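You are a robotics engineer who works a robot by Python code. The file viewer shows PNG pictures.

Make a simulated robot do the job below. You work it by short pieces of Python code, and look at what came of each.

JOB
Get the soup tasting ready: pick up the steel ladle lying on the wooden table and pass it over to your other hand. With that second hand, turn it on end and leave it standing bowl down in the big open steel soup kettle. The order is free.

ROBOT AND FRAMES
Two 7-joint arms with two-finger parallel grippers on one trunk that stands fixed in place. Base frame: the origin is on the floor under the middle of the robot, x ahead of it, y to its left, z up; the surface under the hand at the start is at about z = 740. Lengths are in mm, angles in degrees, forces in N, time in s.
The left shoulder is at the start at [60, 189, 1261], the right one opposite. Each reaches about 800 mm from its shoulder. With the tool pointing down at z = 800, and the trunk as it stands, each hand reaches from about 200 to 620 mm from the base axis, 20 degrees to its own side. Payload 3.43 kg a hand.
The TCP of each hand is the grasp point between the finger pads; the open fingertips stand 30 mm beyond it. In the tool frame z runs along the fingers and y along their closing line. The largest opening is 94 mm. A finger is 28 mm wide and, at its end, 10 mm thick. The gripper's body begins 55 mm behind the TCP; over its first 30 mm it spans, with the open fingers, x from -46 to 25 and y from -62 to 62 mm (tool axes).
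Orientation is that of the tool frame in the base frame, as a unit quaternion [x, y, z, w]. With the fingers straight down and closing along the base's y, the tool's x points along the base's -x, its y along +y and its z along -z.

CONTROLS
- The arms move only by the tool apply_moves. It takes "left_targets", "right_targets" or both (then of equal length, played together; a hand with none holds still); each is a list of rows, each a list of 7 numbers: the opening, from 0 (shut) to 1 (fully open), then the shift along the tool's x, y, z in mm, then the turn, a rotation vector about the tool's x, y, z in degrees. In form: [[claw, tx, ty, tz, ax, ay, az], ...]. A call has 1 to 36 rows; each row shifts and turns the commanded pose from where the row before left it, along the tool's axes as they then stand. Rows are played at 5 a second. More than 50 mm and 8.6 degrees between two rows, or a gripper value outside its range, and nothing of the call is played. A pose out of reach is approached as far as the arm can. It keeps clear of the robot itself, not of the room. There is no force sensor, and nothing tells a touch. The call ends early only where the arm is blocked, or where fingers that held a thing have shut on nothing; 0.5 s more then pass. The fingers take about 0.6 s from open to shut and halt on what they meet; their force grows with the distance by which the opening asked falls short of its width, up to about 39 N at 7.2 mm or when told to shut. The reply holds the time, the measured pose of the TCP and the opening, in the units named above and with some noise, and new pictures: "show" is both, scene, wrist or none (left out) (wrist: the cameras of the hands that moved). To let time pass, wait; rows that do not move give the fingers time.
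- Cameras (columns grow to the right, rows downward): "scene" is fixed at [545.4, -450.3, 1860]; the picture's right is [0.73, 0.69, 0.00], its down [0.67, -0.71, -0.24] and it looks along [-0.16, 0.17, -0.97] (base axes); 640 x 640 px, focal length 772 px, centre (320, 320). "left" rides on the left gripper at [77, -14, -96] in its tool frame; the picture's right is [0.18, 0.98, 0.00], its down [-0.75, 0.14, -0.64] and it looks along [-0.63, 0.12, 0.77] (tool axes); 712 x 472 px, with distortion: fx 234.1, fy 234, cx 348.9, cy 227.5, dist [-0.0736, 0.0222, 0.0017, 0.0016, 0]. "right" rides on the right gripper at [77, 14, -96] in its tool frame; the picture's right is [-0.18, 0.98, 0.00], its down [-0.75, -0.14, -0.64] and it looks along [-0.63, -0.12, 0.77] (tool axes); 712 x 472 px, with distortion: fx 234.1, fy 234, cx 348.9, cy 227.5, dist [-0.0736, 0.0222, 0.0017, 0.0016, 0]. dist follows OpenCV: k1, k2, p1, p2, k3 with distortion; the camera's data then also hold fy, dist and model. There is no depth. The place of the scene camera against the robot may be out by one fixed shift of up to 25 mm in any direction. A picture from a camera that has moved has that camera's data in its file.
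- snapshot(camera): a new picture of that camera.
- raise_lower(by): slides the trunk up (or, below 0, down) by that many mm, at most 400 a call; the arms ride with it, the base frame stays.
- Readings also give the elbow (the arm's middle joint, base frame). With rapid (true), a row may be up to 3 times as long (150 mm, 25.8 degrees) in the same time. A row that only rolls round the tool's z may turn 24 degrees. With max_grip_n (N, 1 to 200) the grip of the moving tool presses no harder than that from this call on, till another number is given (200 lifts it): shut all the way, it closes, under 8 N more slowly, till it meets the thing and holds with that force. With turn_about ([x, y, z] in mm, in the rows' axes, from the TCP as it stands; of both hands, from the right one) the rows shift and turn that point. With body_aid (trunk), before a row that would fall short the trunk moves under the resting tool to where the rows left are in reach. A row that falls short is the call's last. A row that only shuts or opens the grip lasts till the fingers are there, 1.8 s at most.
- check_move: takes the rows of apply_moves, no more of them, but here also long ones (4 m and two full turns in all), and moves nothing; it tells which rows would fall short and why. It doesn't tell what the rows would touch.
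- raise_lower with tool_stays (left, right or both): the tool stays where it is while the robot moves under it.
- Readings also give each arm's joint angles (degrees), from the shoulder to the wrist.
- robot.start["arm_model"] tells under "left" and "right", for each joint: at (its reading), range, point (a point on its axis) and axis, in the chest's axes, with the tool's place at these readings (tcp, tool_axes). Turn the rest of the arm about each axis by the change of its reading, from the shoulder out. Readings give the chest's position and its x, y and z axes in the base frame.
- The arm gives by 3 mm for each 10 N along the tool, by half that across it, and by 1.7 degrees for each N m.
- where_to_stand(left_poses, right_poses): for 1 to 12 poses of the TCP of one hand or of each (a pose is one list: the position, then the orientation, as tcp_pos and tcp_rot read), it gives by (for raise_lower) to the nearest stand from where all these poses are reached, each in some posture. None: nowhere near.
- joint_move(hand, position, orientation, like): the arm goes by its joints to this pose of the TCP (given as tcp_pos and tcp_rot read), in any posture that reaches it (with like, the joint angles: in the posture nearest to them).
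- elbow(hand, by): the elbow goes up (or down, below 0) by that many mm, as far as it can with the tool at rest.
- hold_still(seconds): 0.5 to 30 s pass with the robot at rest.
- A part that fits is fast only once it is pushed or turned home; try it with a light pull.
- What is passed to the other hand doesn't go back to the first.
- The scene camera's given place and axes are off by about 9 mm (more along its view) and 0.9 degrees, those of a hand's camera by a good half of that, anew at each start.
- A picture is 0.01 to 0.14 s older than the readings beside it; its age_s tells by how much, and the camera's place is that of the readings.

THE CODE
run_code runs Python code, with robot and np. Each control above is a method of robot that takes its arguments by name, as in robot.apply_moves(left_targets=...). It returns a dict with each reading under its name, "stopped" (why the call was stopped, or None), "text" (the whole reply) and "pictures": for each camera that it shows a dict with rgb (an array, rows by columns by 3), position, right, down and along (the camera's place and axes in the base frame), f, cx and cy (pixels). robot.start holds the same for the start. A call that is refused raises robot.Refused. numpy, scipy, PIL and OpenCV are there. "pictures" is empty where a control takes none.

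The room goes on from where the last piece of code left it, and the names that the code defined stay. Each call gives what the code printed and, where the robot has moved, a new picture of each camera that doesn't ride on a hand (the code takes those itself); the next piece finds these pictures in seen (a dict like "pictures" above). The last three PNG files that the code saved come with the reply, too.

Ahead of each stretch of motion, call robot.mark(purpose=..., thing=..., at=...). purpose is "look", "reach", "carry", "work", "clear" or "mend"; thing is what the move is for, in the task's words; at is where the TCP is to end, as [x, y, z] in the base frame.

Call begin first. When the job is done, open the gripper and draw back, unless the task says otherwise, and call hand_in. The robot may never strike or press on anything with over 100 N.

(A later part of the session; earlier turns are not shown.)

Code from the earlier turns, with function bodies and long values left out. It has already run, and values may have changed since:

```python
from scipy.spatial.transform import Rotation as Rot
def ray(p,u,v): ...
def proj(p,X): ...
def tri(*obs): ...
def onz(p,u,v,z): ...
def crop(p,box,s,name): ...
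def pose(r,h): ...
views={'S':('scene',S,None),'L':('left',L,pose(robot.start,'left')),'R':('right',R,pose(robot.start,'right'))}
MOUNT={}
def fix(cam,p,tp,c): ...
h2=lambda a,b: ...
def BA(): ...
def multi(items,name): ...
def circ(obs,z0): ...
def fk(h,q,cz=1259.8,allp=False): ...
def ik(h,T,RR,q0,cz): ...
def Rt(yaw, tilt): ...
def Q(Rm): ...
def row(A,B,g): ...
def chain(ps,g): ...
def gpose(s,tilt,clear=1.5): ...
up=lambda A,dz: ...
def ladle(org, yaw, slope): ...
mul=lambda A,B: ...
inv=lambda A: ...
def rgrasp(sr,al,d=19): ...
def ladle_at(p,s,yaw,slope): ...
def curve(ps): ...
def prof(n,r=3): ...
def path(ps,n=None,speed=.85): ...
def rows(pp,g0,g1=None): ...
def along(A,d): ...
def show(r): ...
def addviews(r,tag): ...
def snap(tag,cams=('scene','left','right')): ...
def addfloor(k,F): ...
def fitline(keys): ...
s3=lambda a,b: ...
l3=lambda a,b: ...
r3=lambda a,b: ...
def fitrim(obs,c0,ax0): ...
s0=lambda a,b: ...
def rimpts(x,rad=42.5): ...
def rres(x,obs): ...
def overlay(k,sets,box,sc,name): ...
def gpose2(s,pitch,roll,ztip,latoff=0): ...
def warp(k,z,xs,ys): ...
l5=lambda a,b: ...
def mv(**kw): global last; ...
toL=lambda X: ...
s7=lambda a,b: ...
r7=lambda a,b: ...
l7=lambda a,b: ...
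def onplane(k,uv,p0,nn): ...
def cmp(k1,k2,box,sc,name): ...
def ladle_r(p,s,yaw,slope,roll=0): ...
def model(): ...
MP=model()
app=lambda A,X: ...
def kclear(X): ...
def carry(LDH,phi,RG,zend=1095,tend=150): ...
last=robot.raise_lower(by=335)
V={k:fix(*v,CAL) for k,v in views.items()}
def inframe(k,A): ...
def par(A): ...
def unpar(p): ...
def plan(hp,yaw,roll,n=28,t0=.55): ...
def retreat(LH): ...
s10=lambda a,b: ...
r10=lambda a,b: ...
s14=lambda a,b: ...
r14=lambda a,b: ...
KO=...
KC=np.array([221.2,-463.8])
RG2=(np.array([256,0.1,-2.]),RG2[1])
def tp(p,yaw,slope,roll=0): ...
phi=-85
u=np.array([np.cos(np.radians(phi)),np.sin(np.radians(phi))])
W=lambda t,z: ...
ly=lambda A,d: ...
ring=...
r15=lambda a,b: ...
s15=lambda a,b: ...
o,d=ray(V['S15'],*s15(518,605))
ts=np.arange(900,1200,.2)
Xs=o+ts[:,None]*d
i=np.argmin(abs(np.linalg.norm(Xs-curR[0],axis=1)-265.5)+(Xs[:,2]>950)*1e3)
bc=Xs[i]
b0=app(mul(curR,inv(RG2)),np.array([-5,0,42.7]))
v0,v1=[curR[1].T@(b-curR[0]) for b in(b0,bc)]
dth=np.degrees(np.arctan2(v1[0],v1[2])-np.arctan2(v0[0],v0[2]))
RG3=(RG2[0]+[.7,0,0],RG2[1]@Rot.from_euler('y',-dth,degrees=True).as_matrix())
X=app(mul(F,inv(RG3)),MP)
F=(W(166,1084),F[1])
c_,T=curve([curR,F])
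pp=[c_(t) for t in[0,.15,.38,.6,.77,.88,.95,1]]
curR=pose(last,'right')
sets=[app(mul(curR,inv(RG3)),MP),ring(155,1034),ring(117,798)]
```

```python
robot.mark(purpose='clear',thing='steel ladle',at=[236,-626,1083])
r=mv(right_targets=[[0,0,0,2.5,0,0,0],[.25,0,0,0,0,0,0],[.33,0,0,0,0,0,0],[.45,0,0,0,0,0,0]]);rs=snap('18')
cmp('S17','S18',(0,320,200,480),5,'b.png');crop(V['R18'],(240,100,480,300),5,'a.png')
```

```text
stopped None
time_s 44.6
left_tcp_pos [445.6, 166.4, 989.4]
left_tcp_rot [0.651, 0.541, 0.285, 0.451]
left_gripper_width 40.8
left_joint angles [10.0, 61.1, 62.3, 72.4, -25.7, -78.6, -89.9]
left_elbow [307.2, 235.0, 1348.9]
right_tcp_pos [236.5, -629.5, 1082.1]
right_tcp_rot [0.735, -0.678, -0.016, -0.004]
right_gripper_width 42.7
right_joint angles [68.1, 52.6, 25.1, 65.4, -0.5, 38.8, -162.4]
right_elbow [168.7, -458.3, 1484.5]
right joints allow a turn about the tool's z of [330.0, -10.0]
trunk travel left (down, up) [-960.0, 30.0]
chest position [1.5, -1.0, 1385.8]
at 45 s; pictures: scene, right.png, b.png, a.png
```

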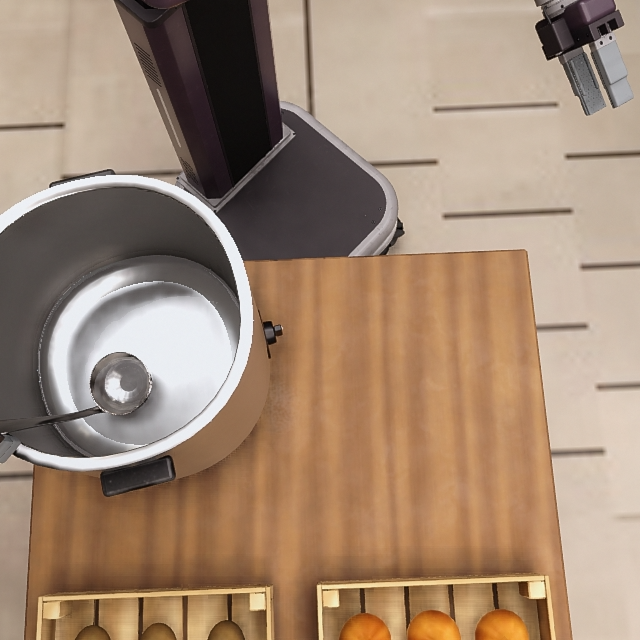

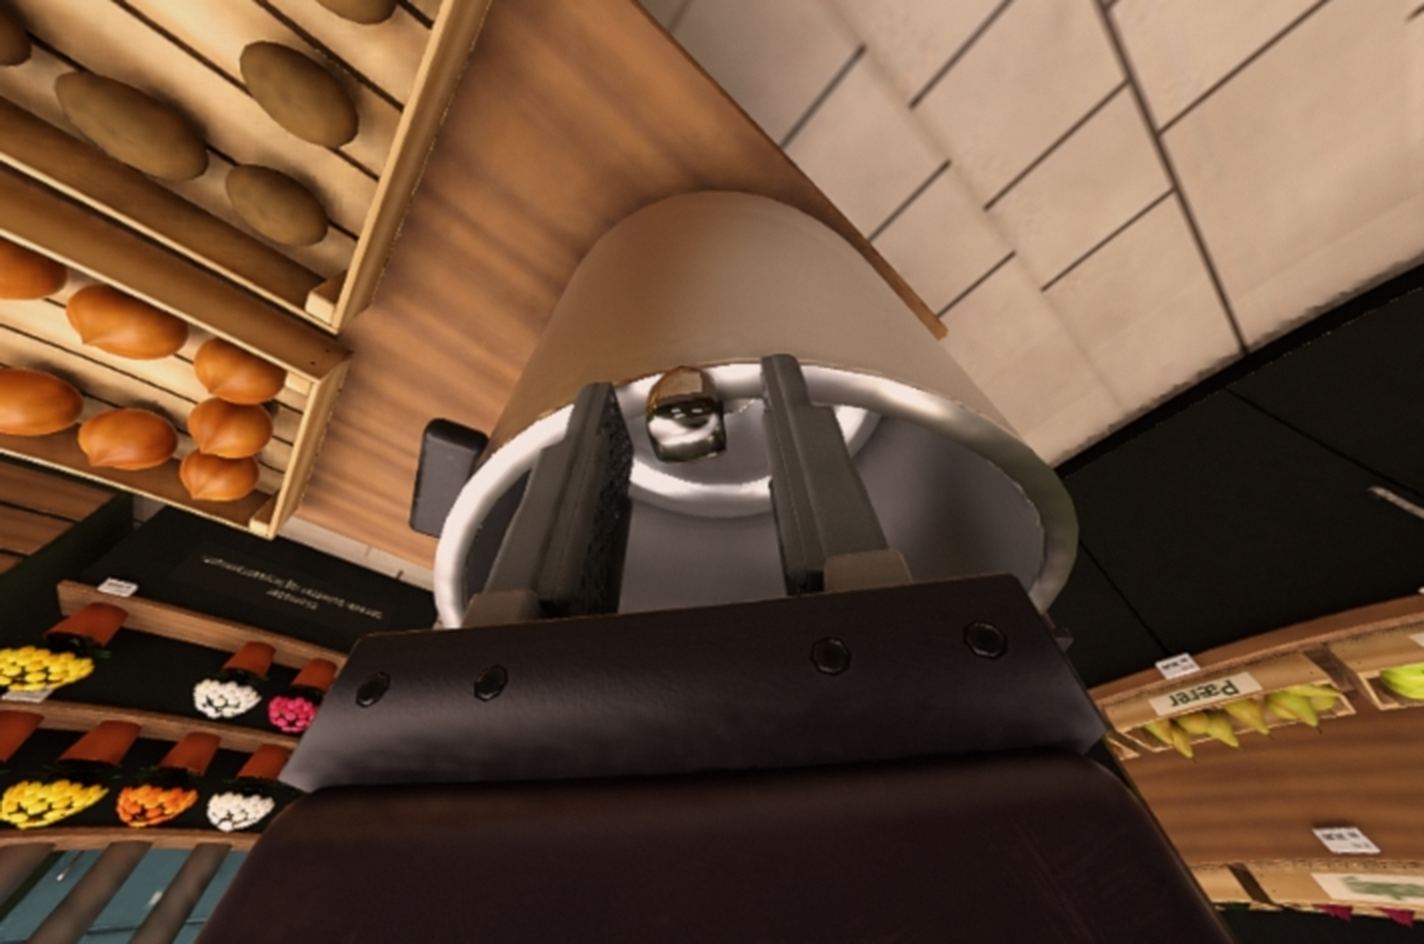

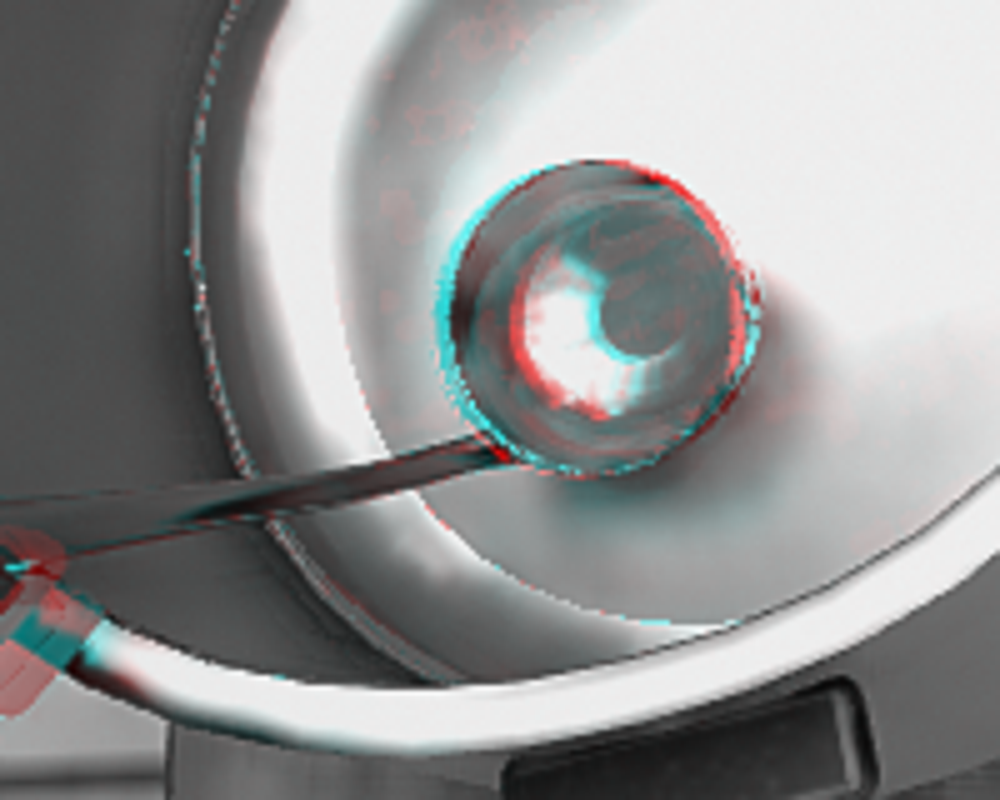

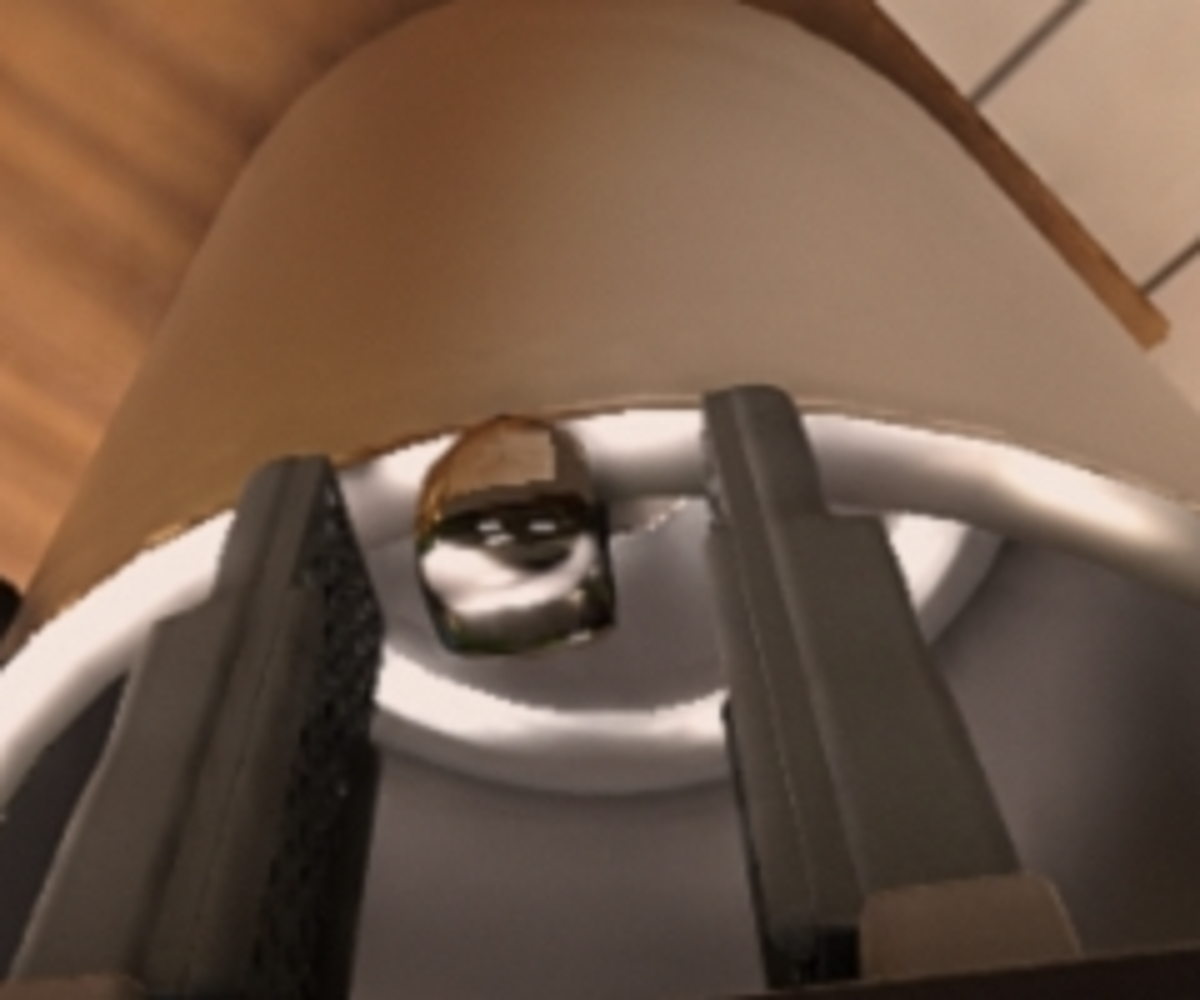

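```python
curR=pose(last,'right')
A=up(curR,60);B=(curR[0]+[-5,15,170],curR[1]@Rot.from_euler('y',8,degrees=True).as_matrix())
rr=rows(path([curR,A,B]),.45,1);c=robot.check_move(right_targets=rr);print(c['text'])
if c['text'].startswith('every'):
    robot.mark(purpose='clear',thing='steel ladle',at=[float(v) for v in B[0].round()])
    r=mv(right_targets=rr);rs=snap('19');cmp('S18','S19',(0,320,200,480),5,'b.png');cmp('S','S19',(0,0,640,640),2,'a.png')
```

```text
every row is in reach
stopped None
time_s 46.6
left_tcp_pos [445.5, 166.7, 989.4]
left_tcp_rot [0.651, 0.54, 0.284, 0.451]
left_gripper_width 40.8
left_joint angles [10.0, 61.1, 62.3, 72.4, -25.7, -78.6, -89.9]
left_elbow [307.2, 235.0, 1348.9]
right_tcp_pos [230.9, -613.4, 1253.7]
right_tcp_rot [0.736, -0.675, 0.033, 0.042]
right_gripper_width 94.0
right_joint angles [66.9, 24.8, 24.1, 82.0, -4.0, 43.5, -159.0]
right_elbow [142.5, -384.0, 1607.8]
right joints allow a turn about the tool's z of [330.0, -10.0]
trunk travel left (down, up) [-960.0, 30.0]
chest position [2.3, -1.4, 1387.6]
at 47 s; pictures: scene, right.png, b.png, a.png
```

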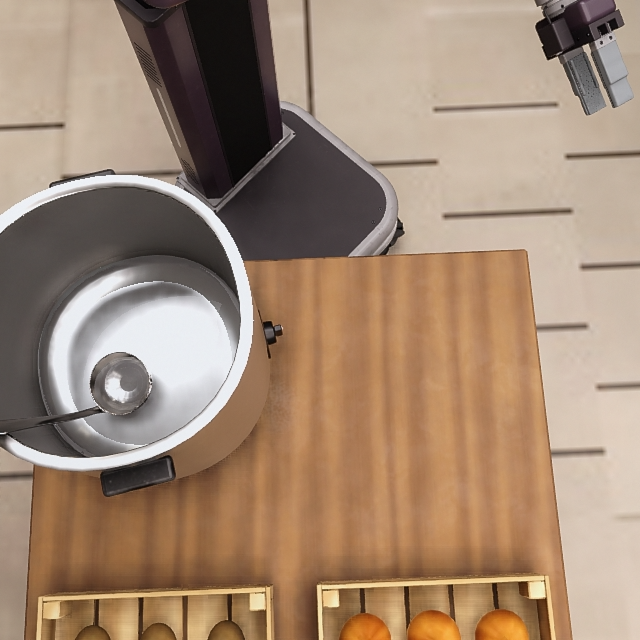

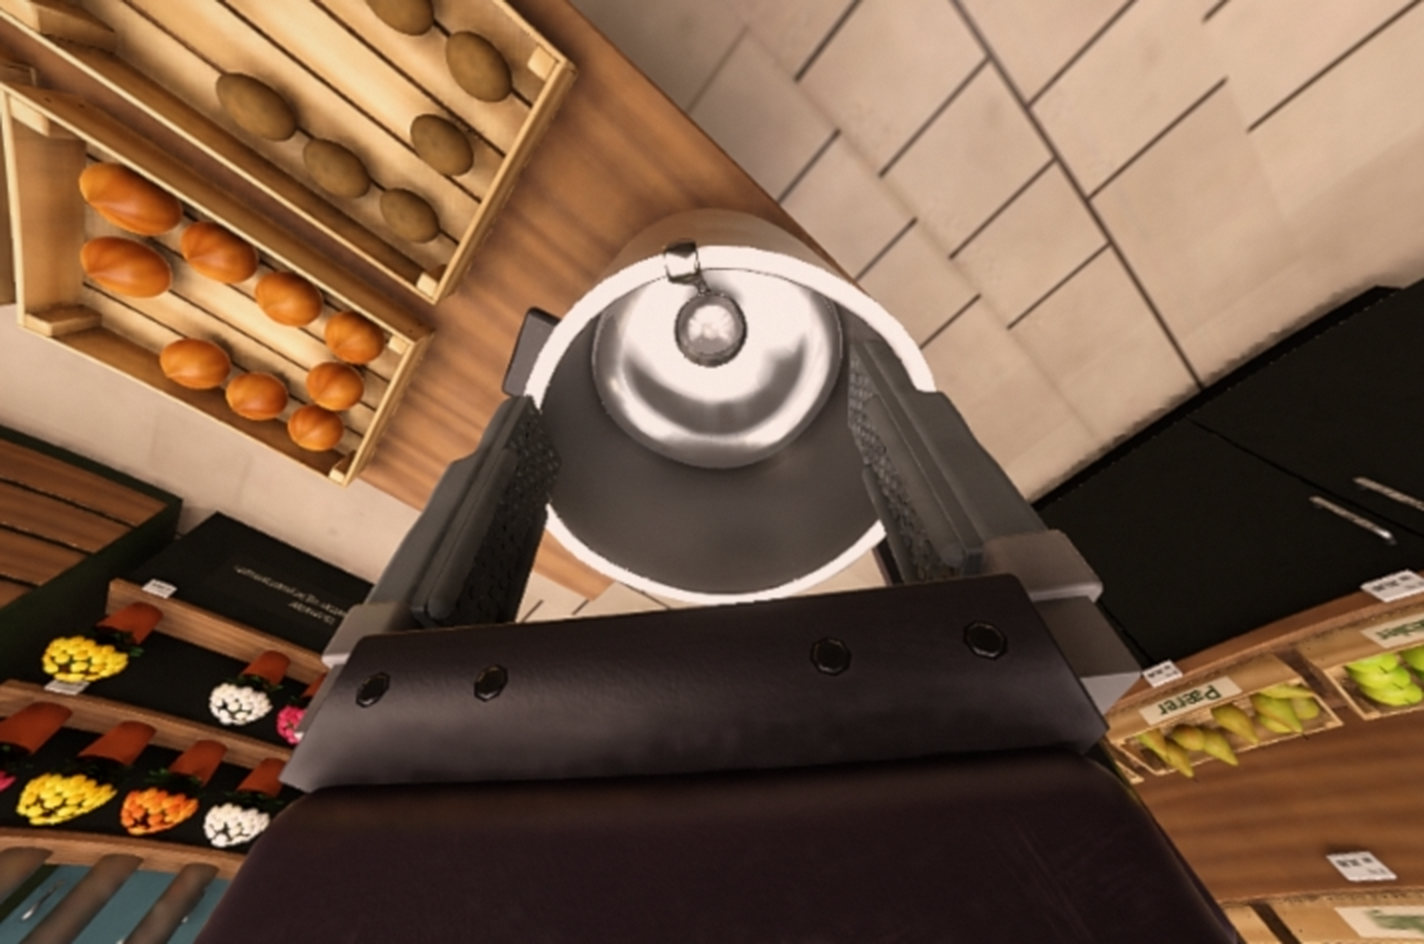

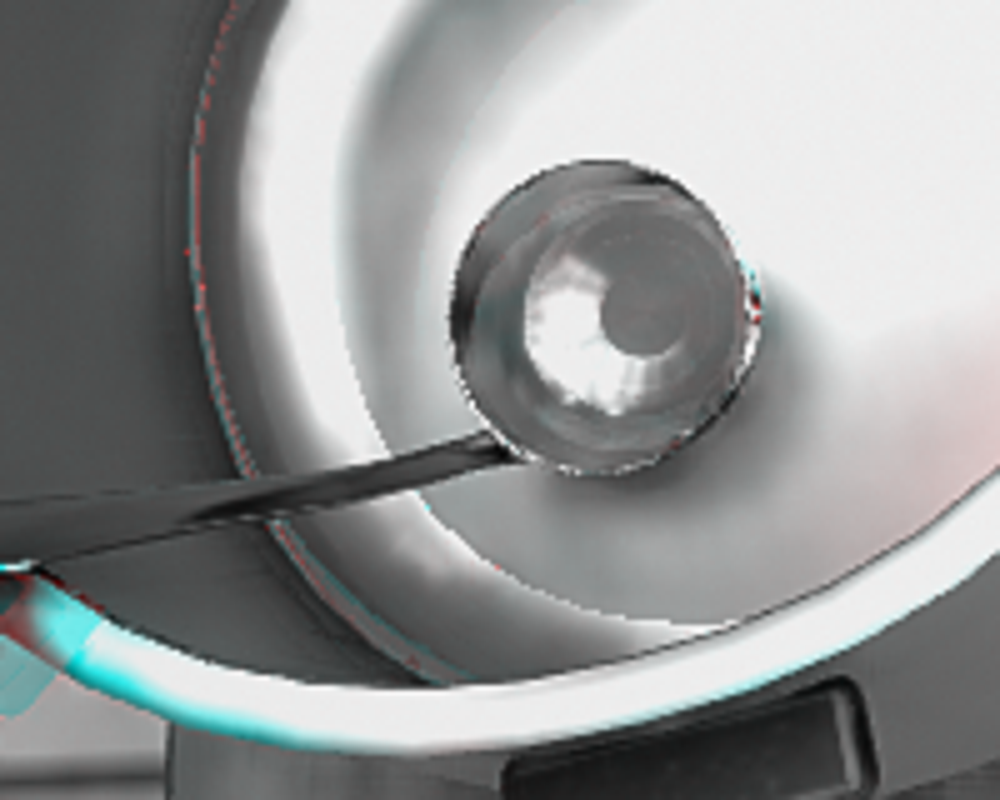

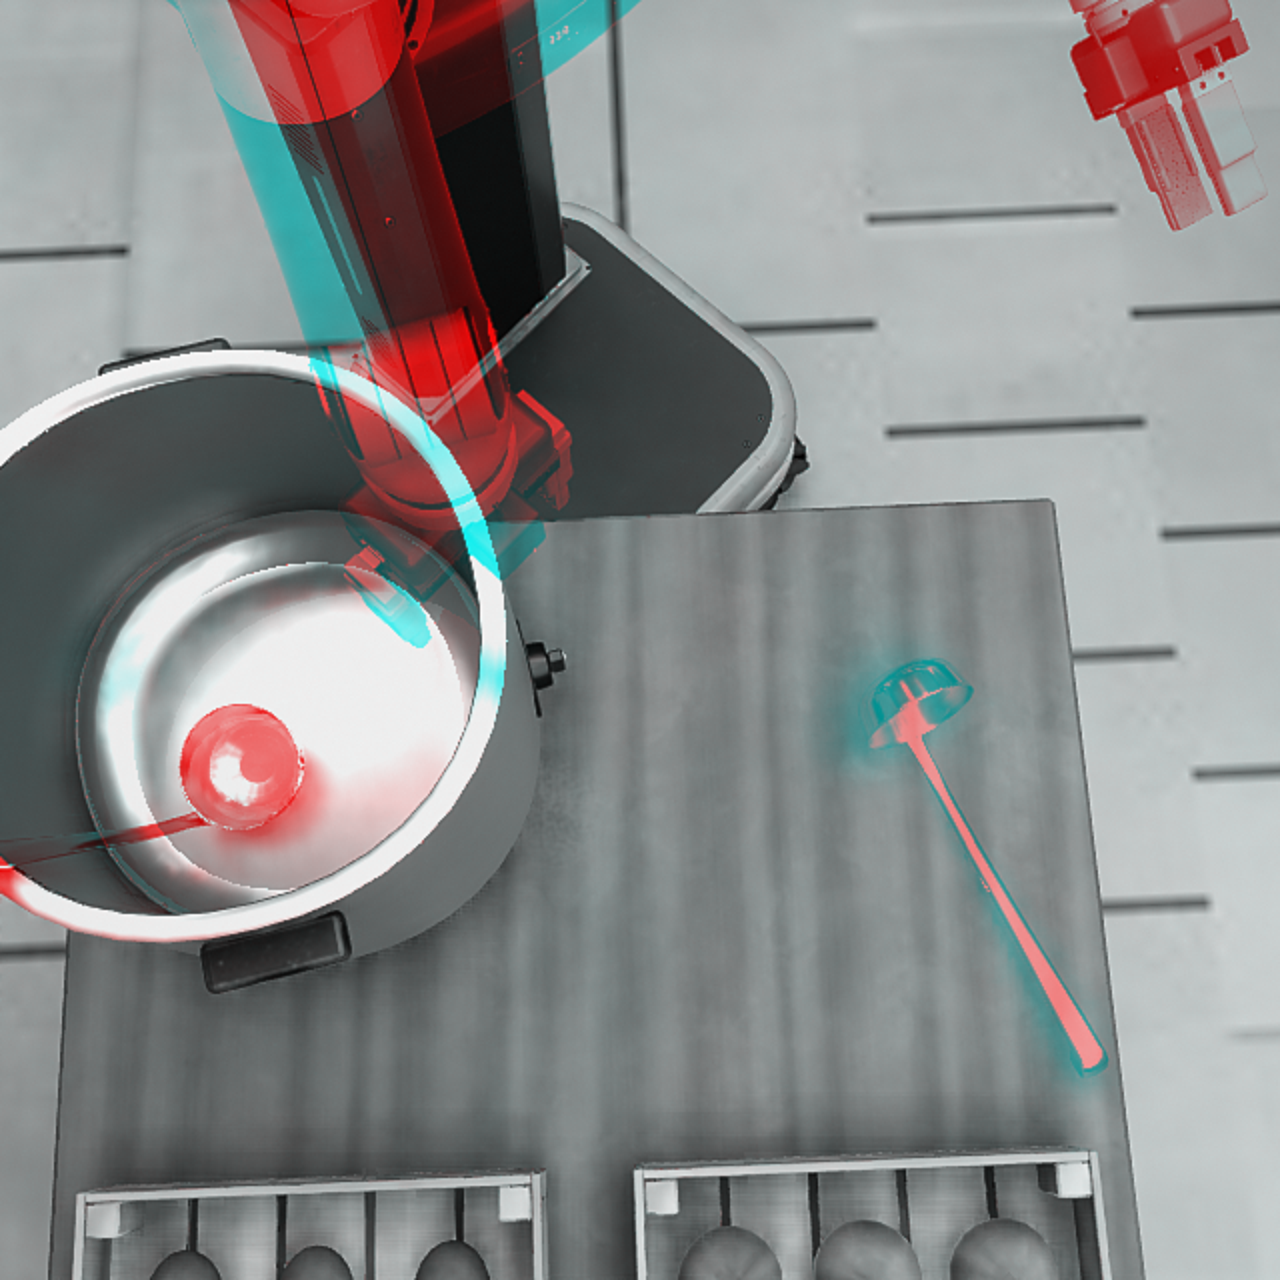

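Request:
hand_in()

```text
Handed in.
```

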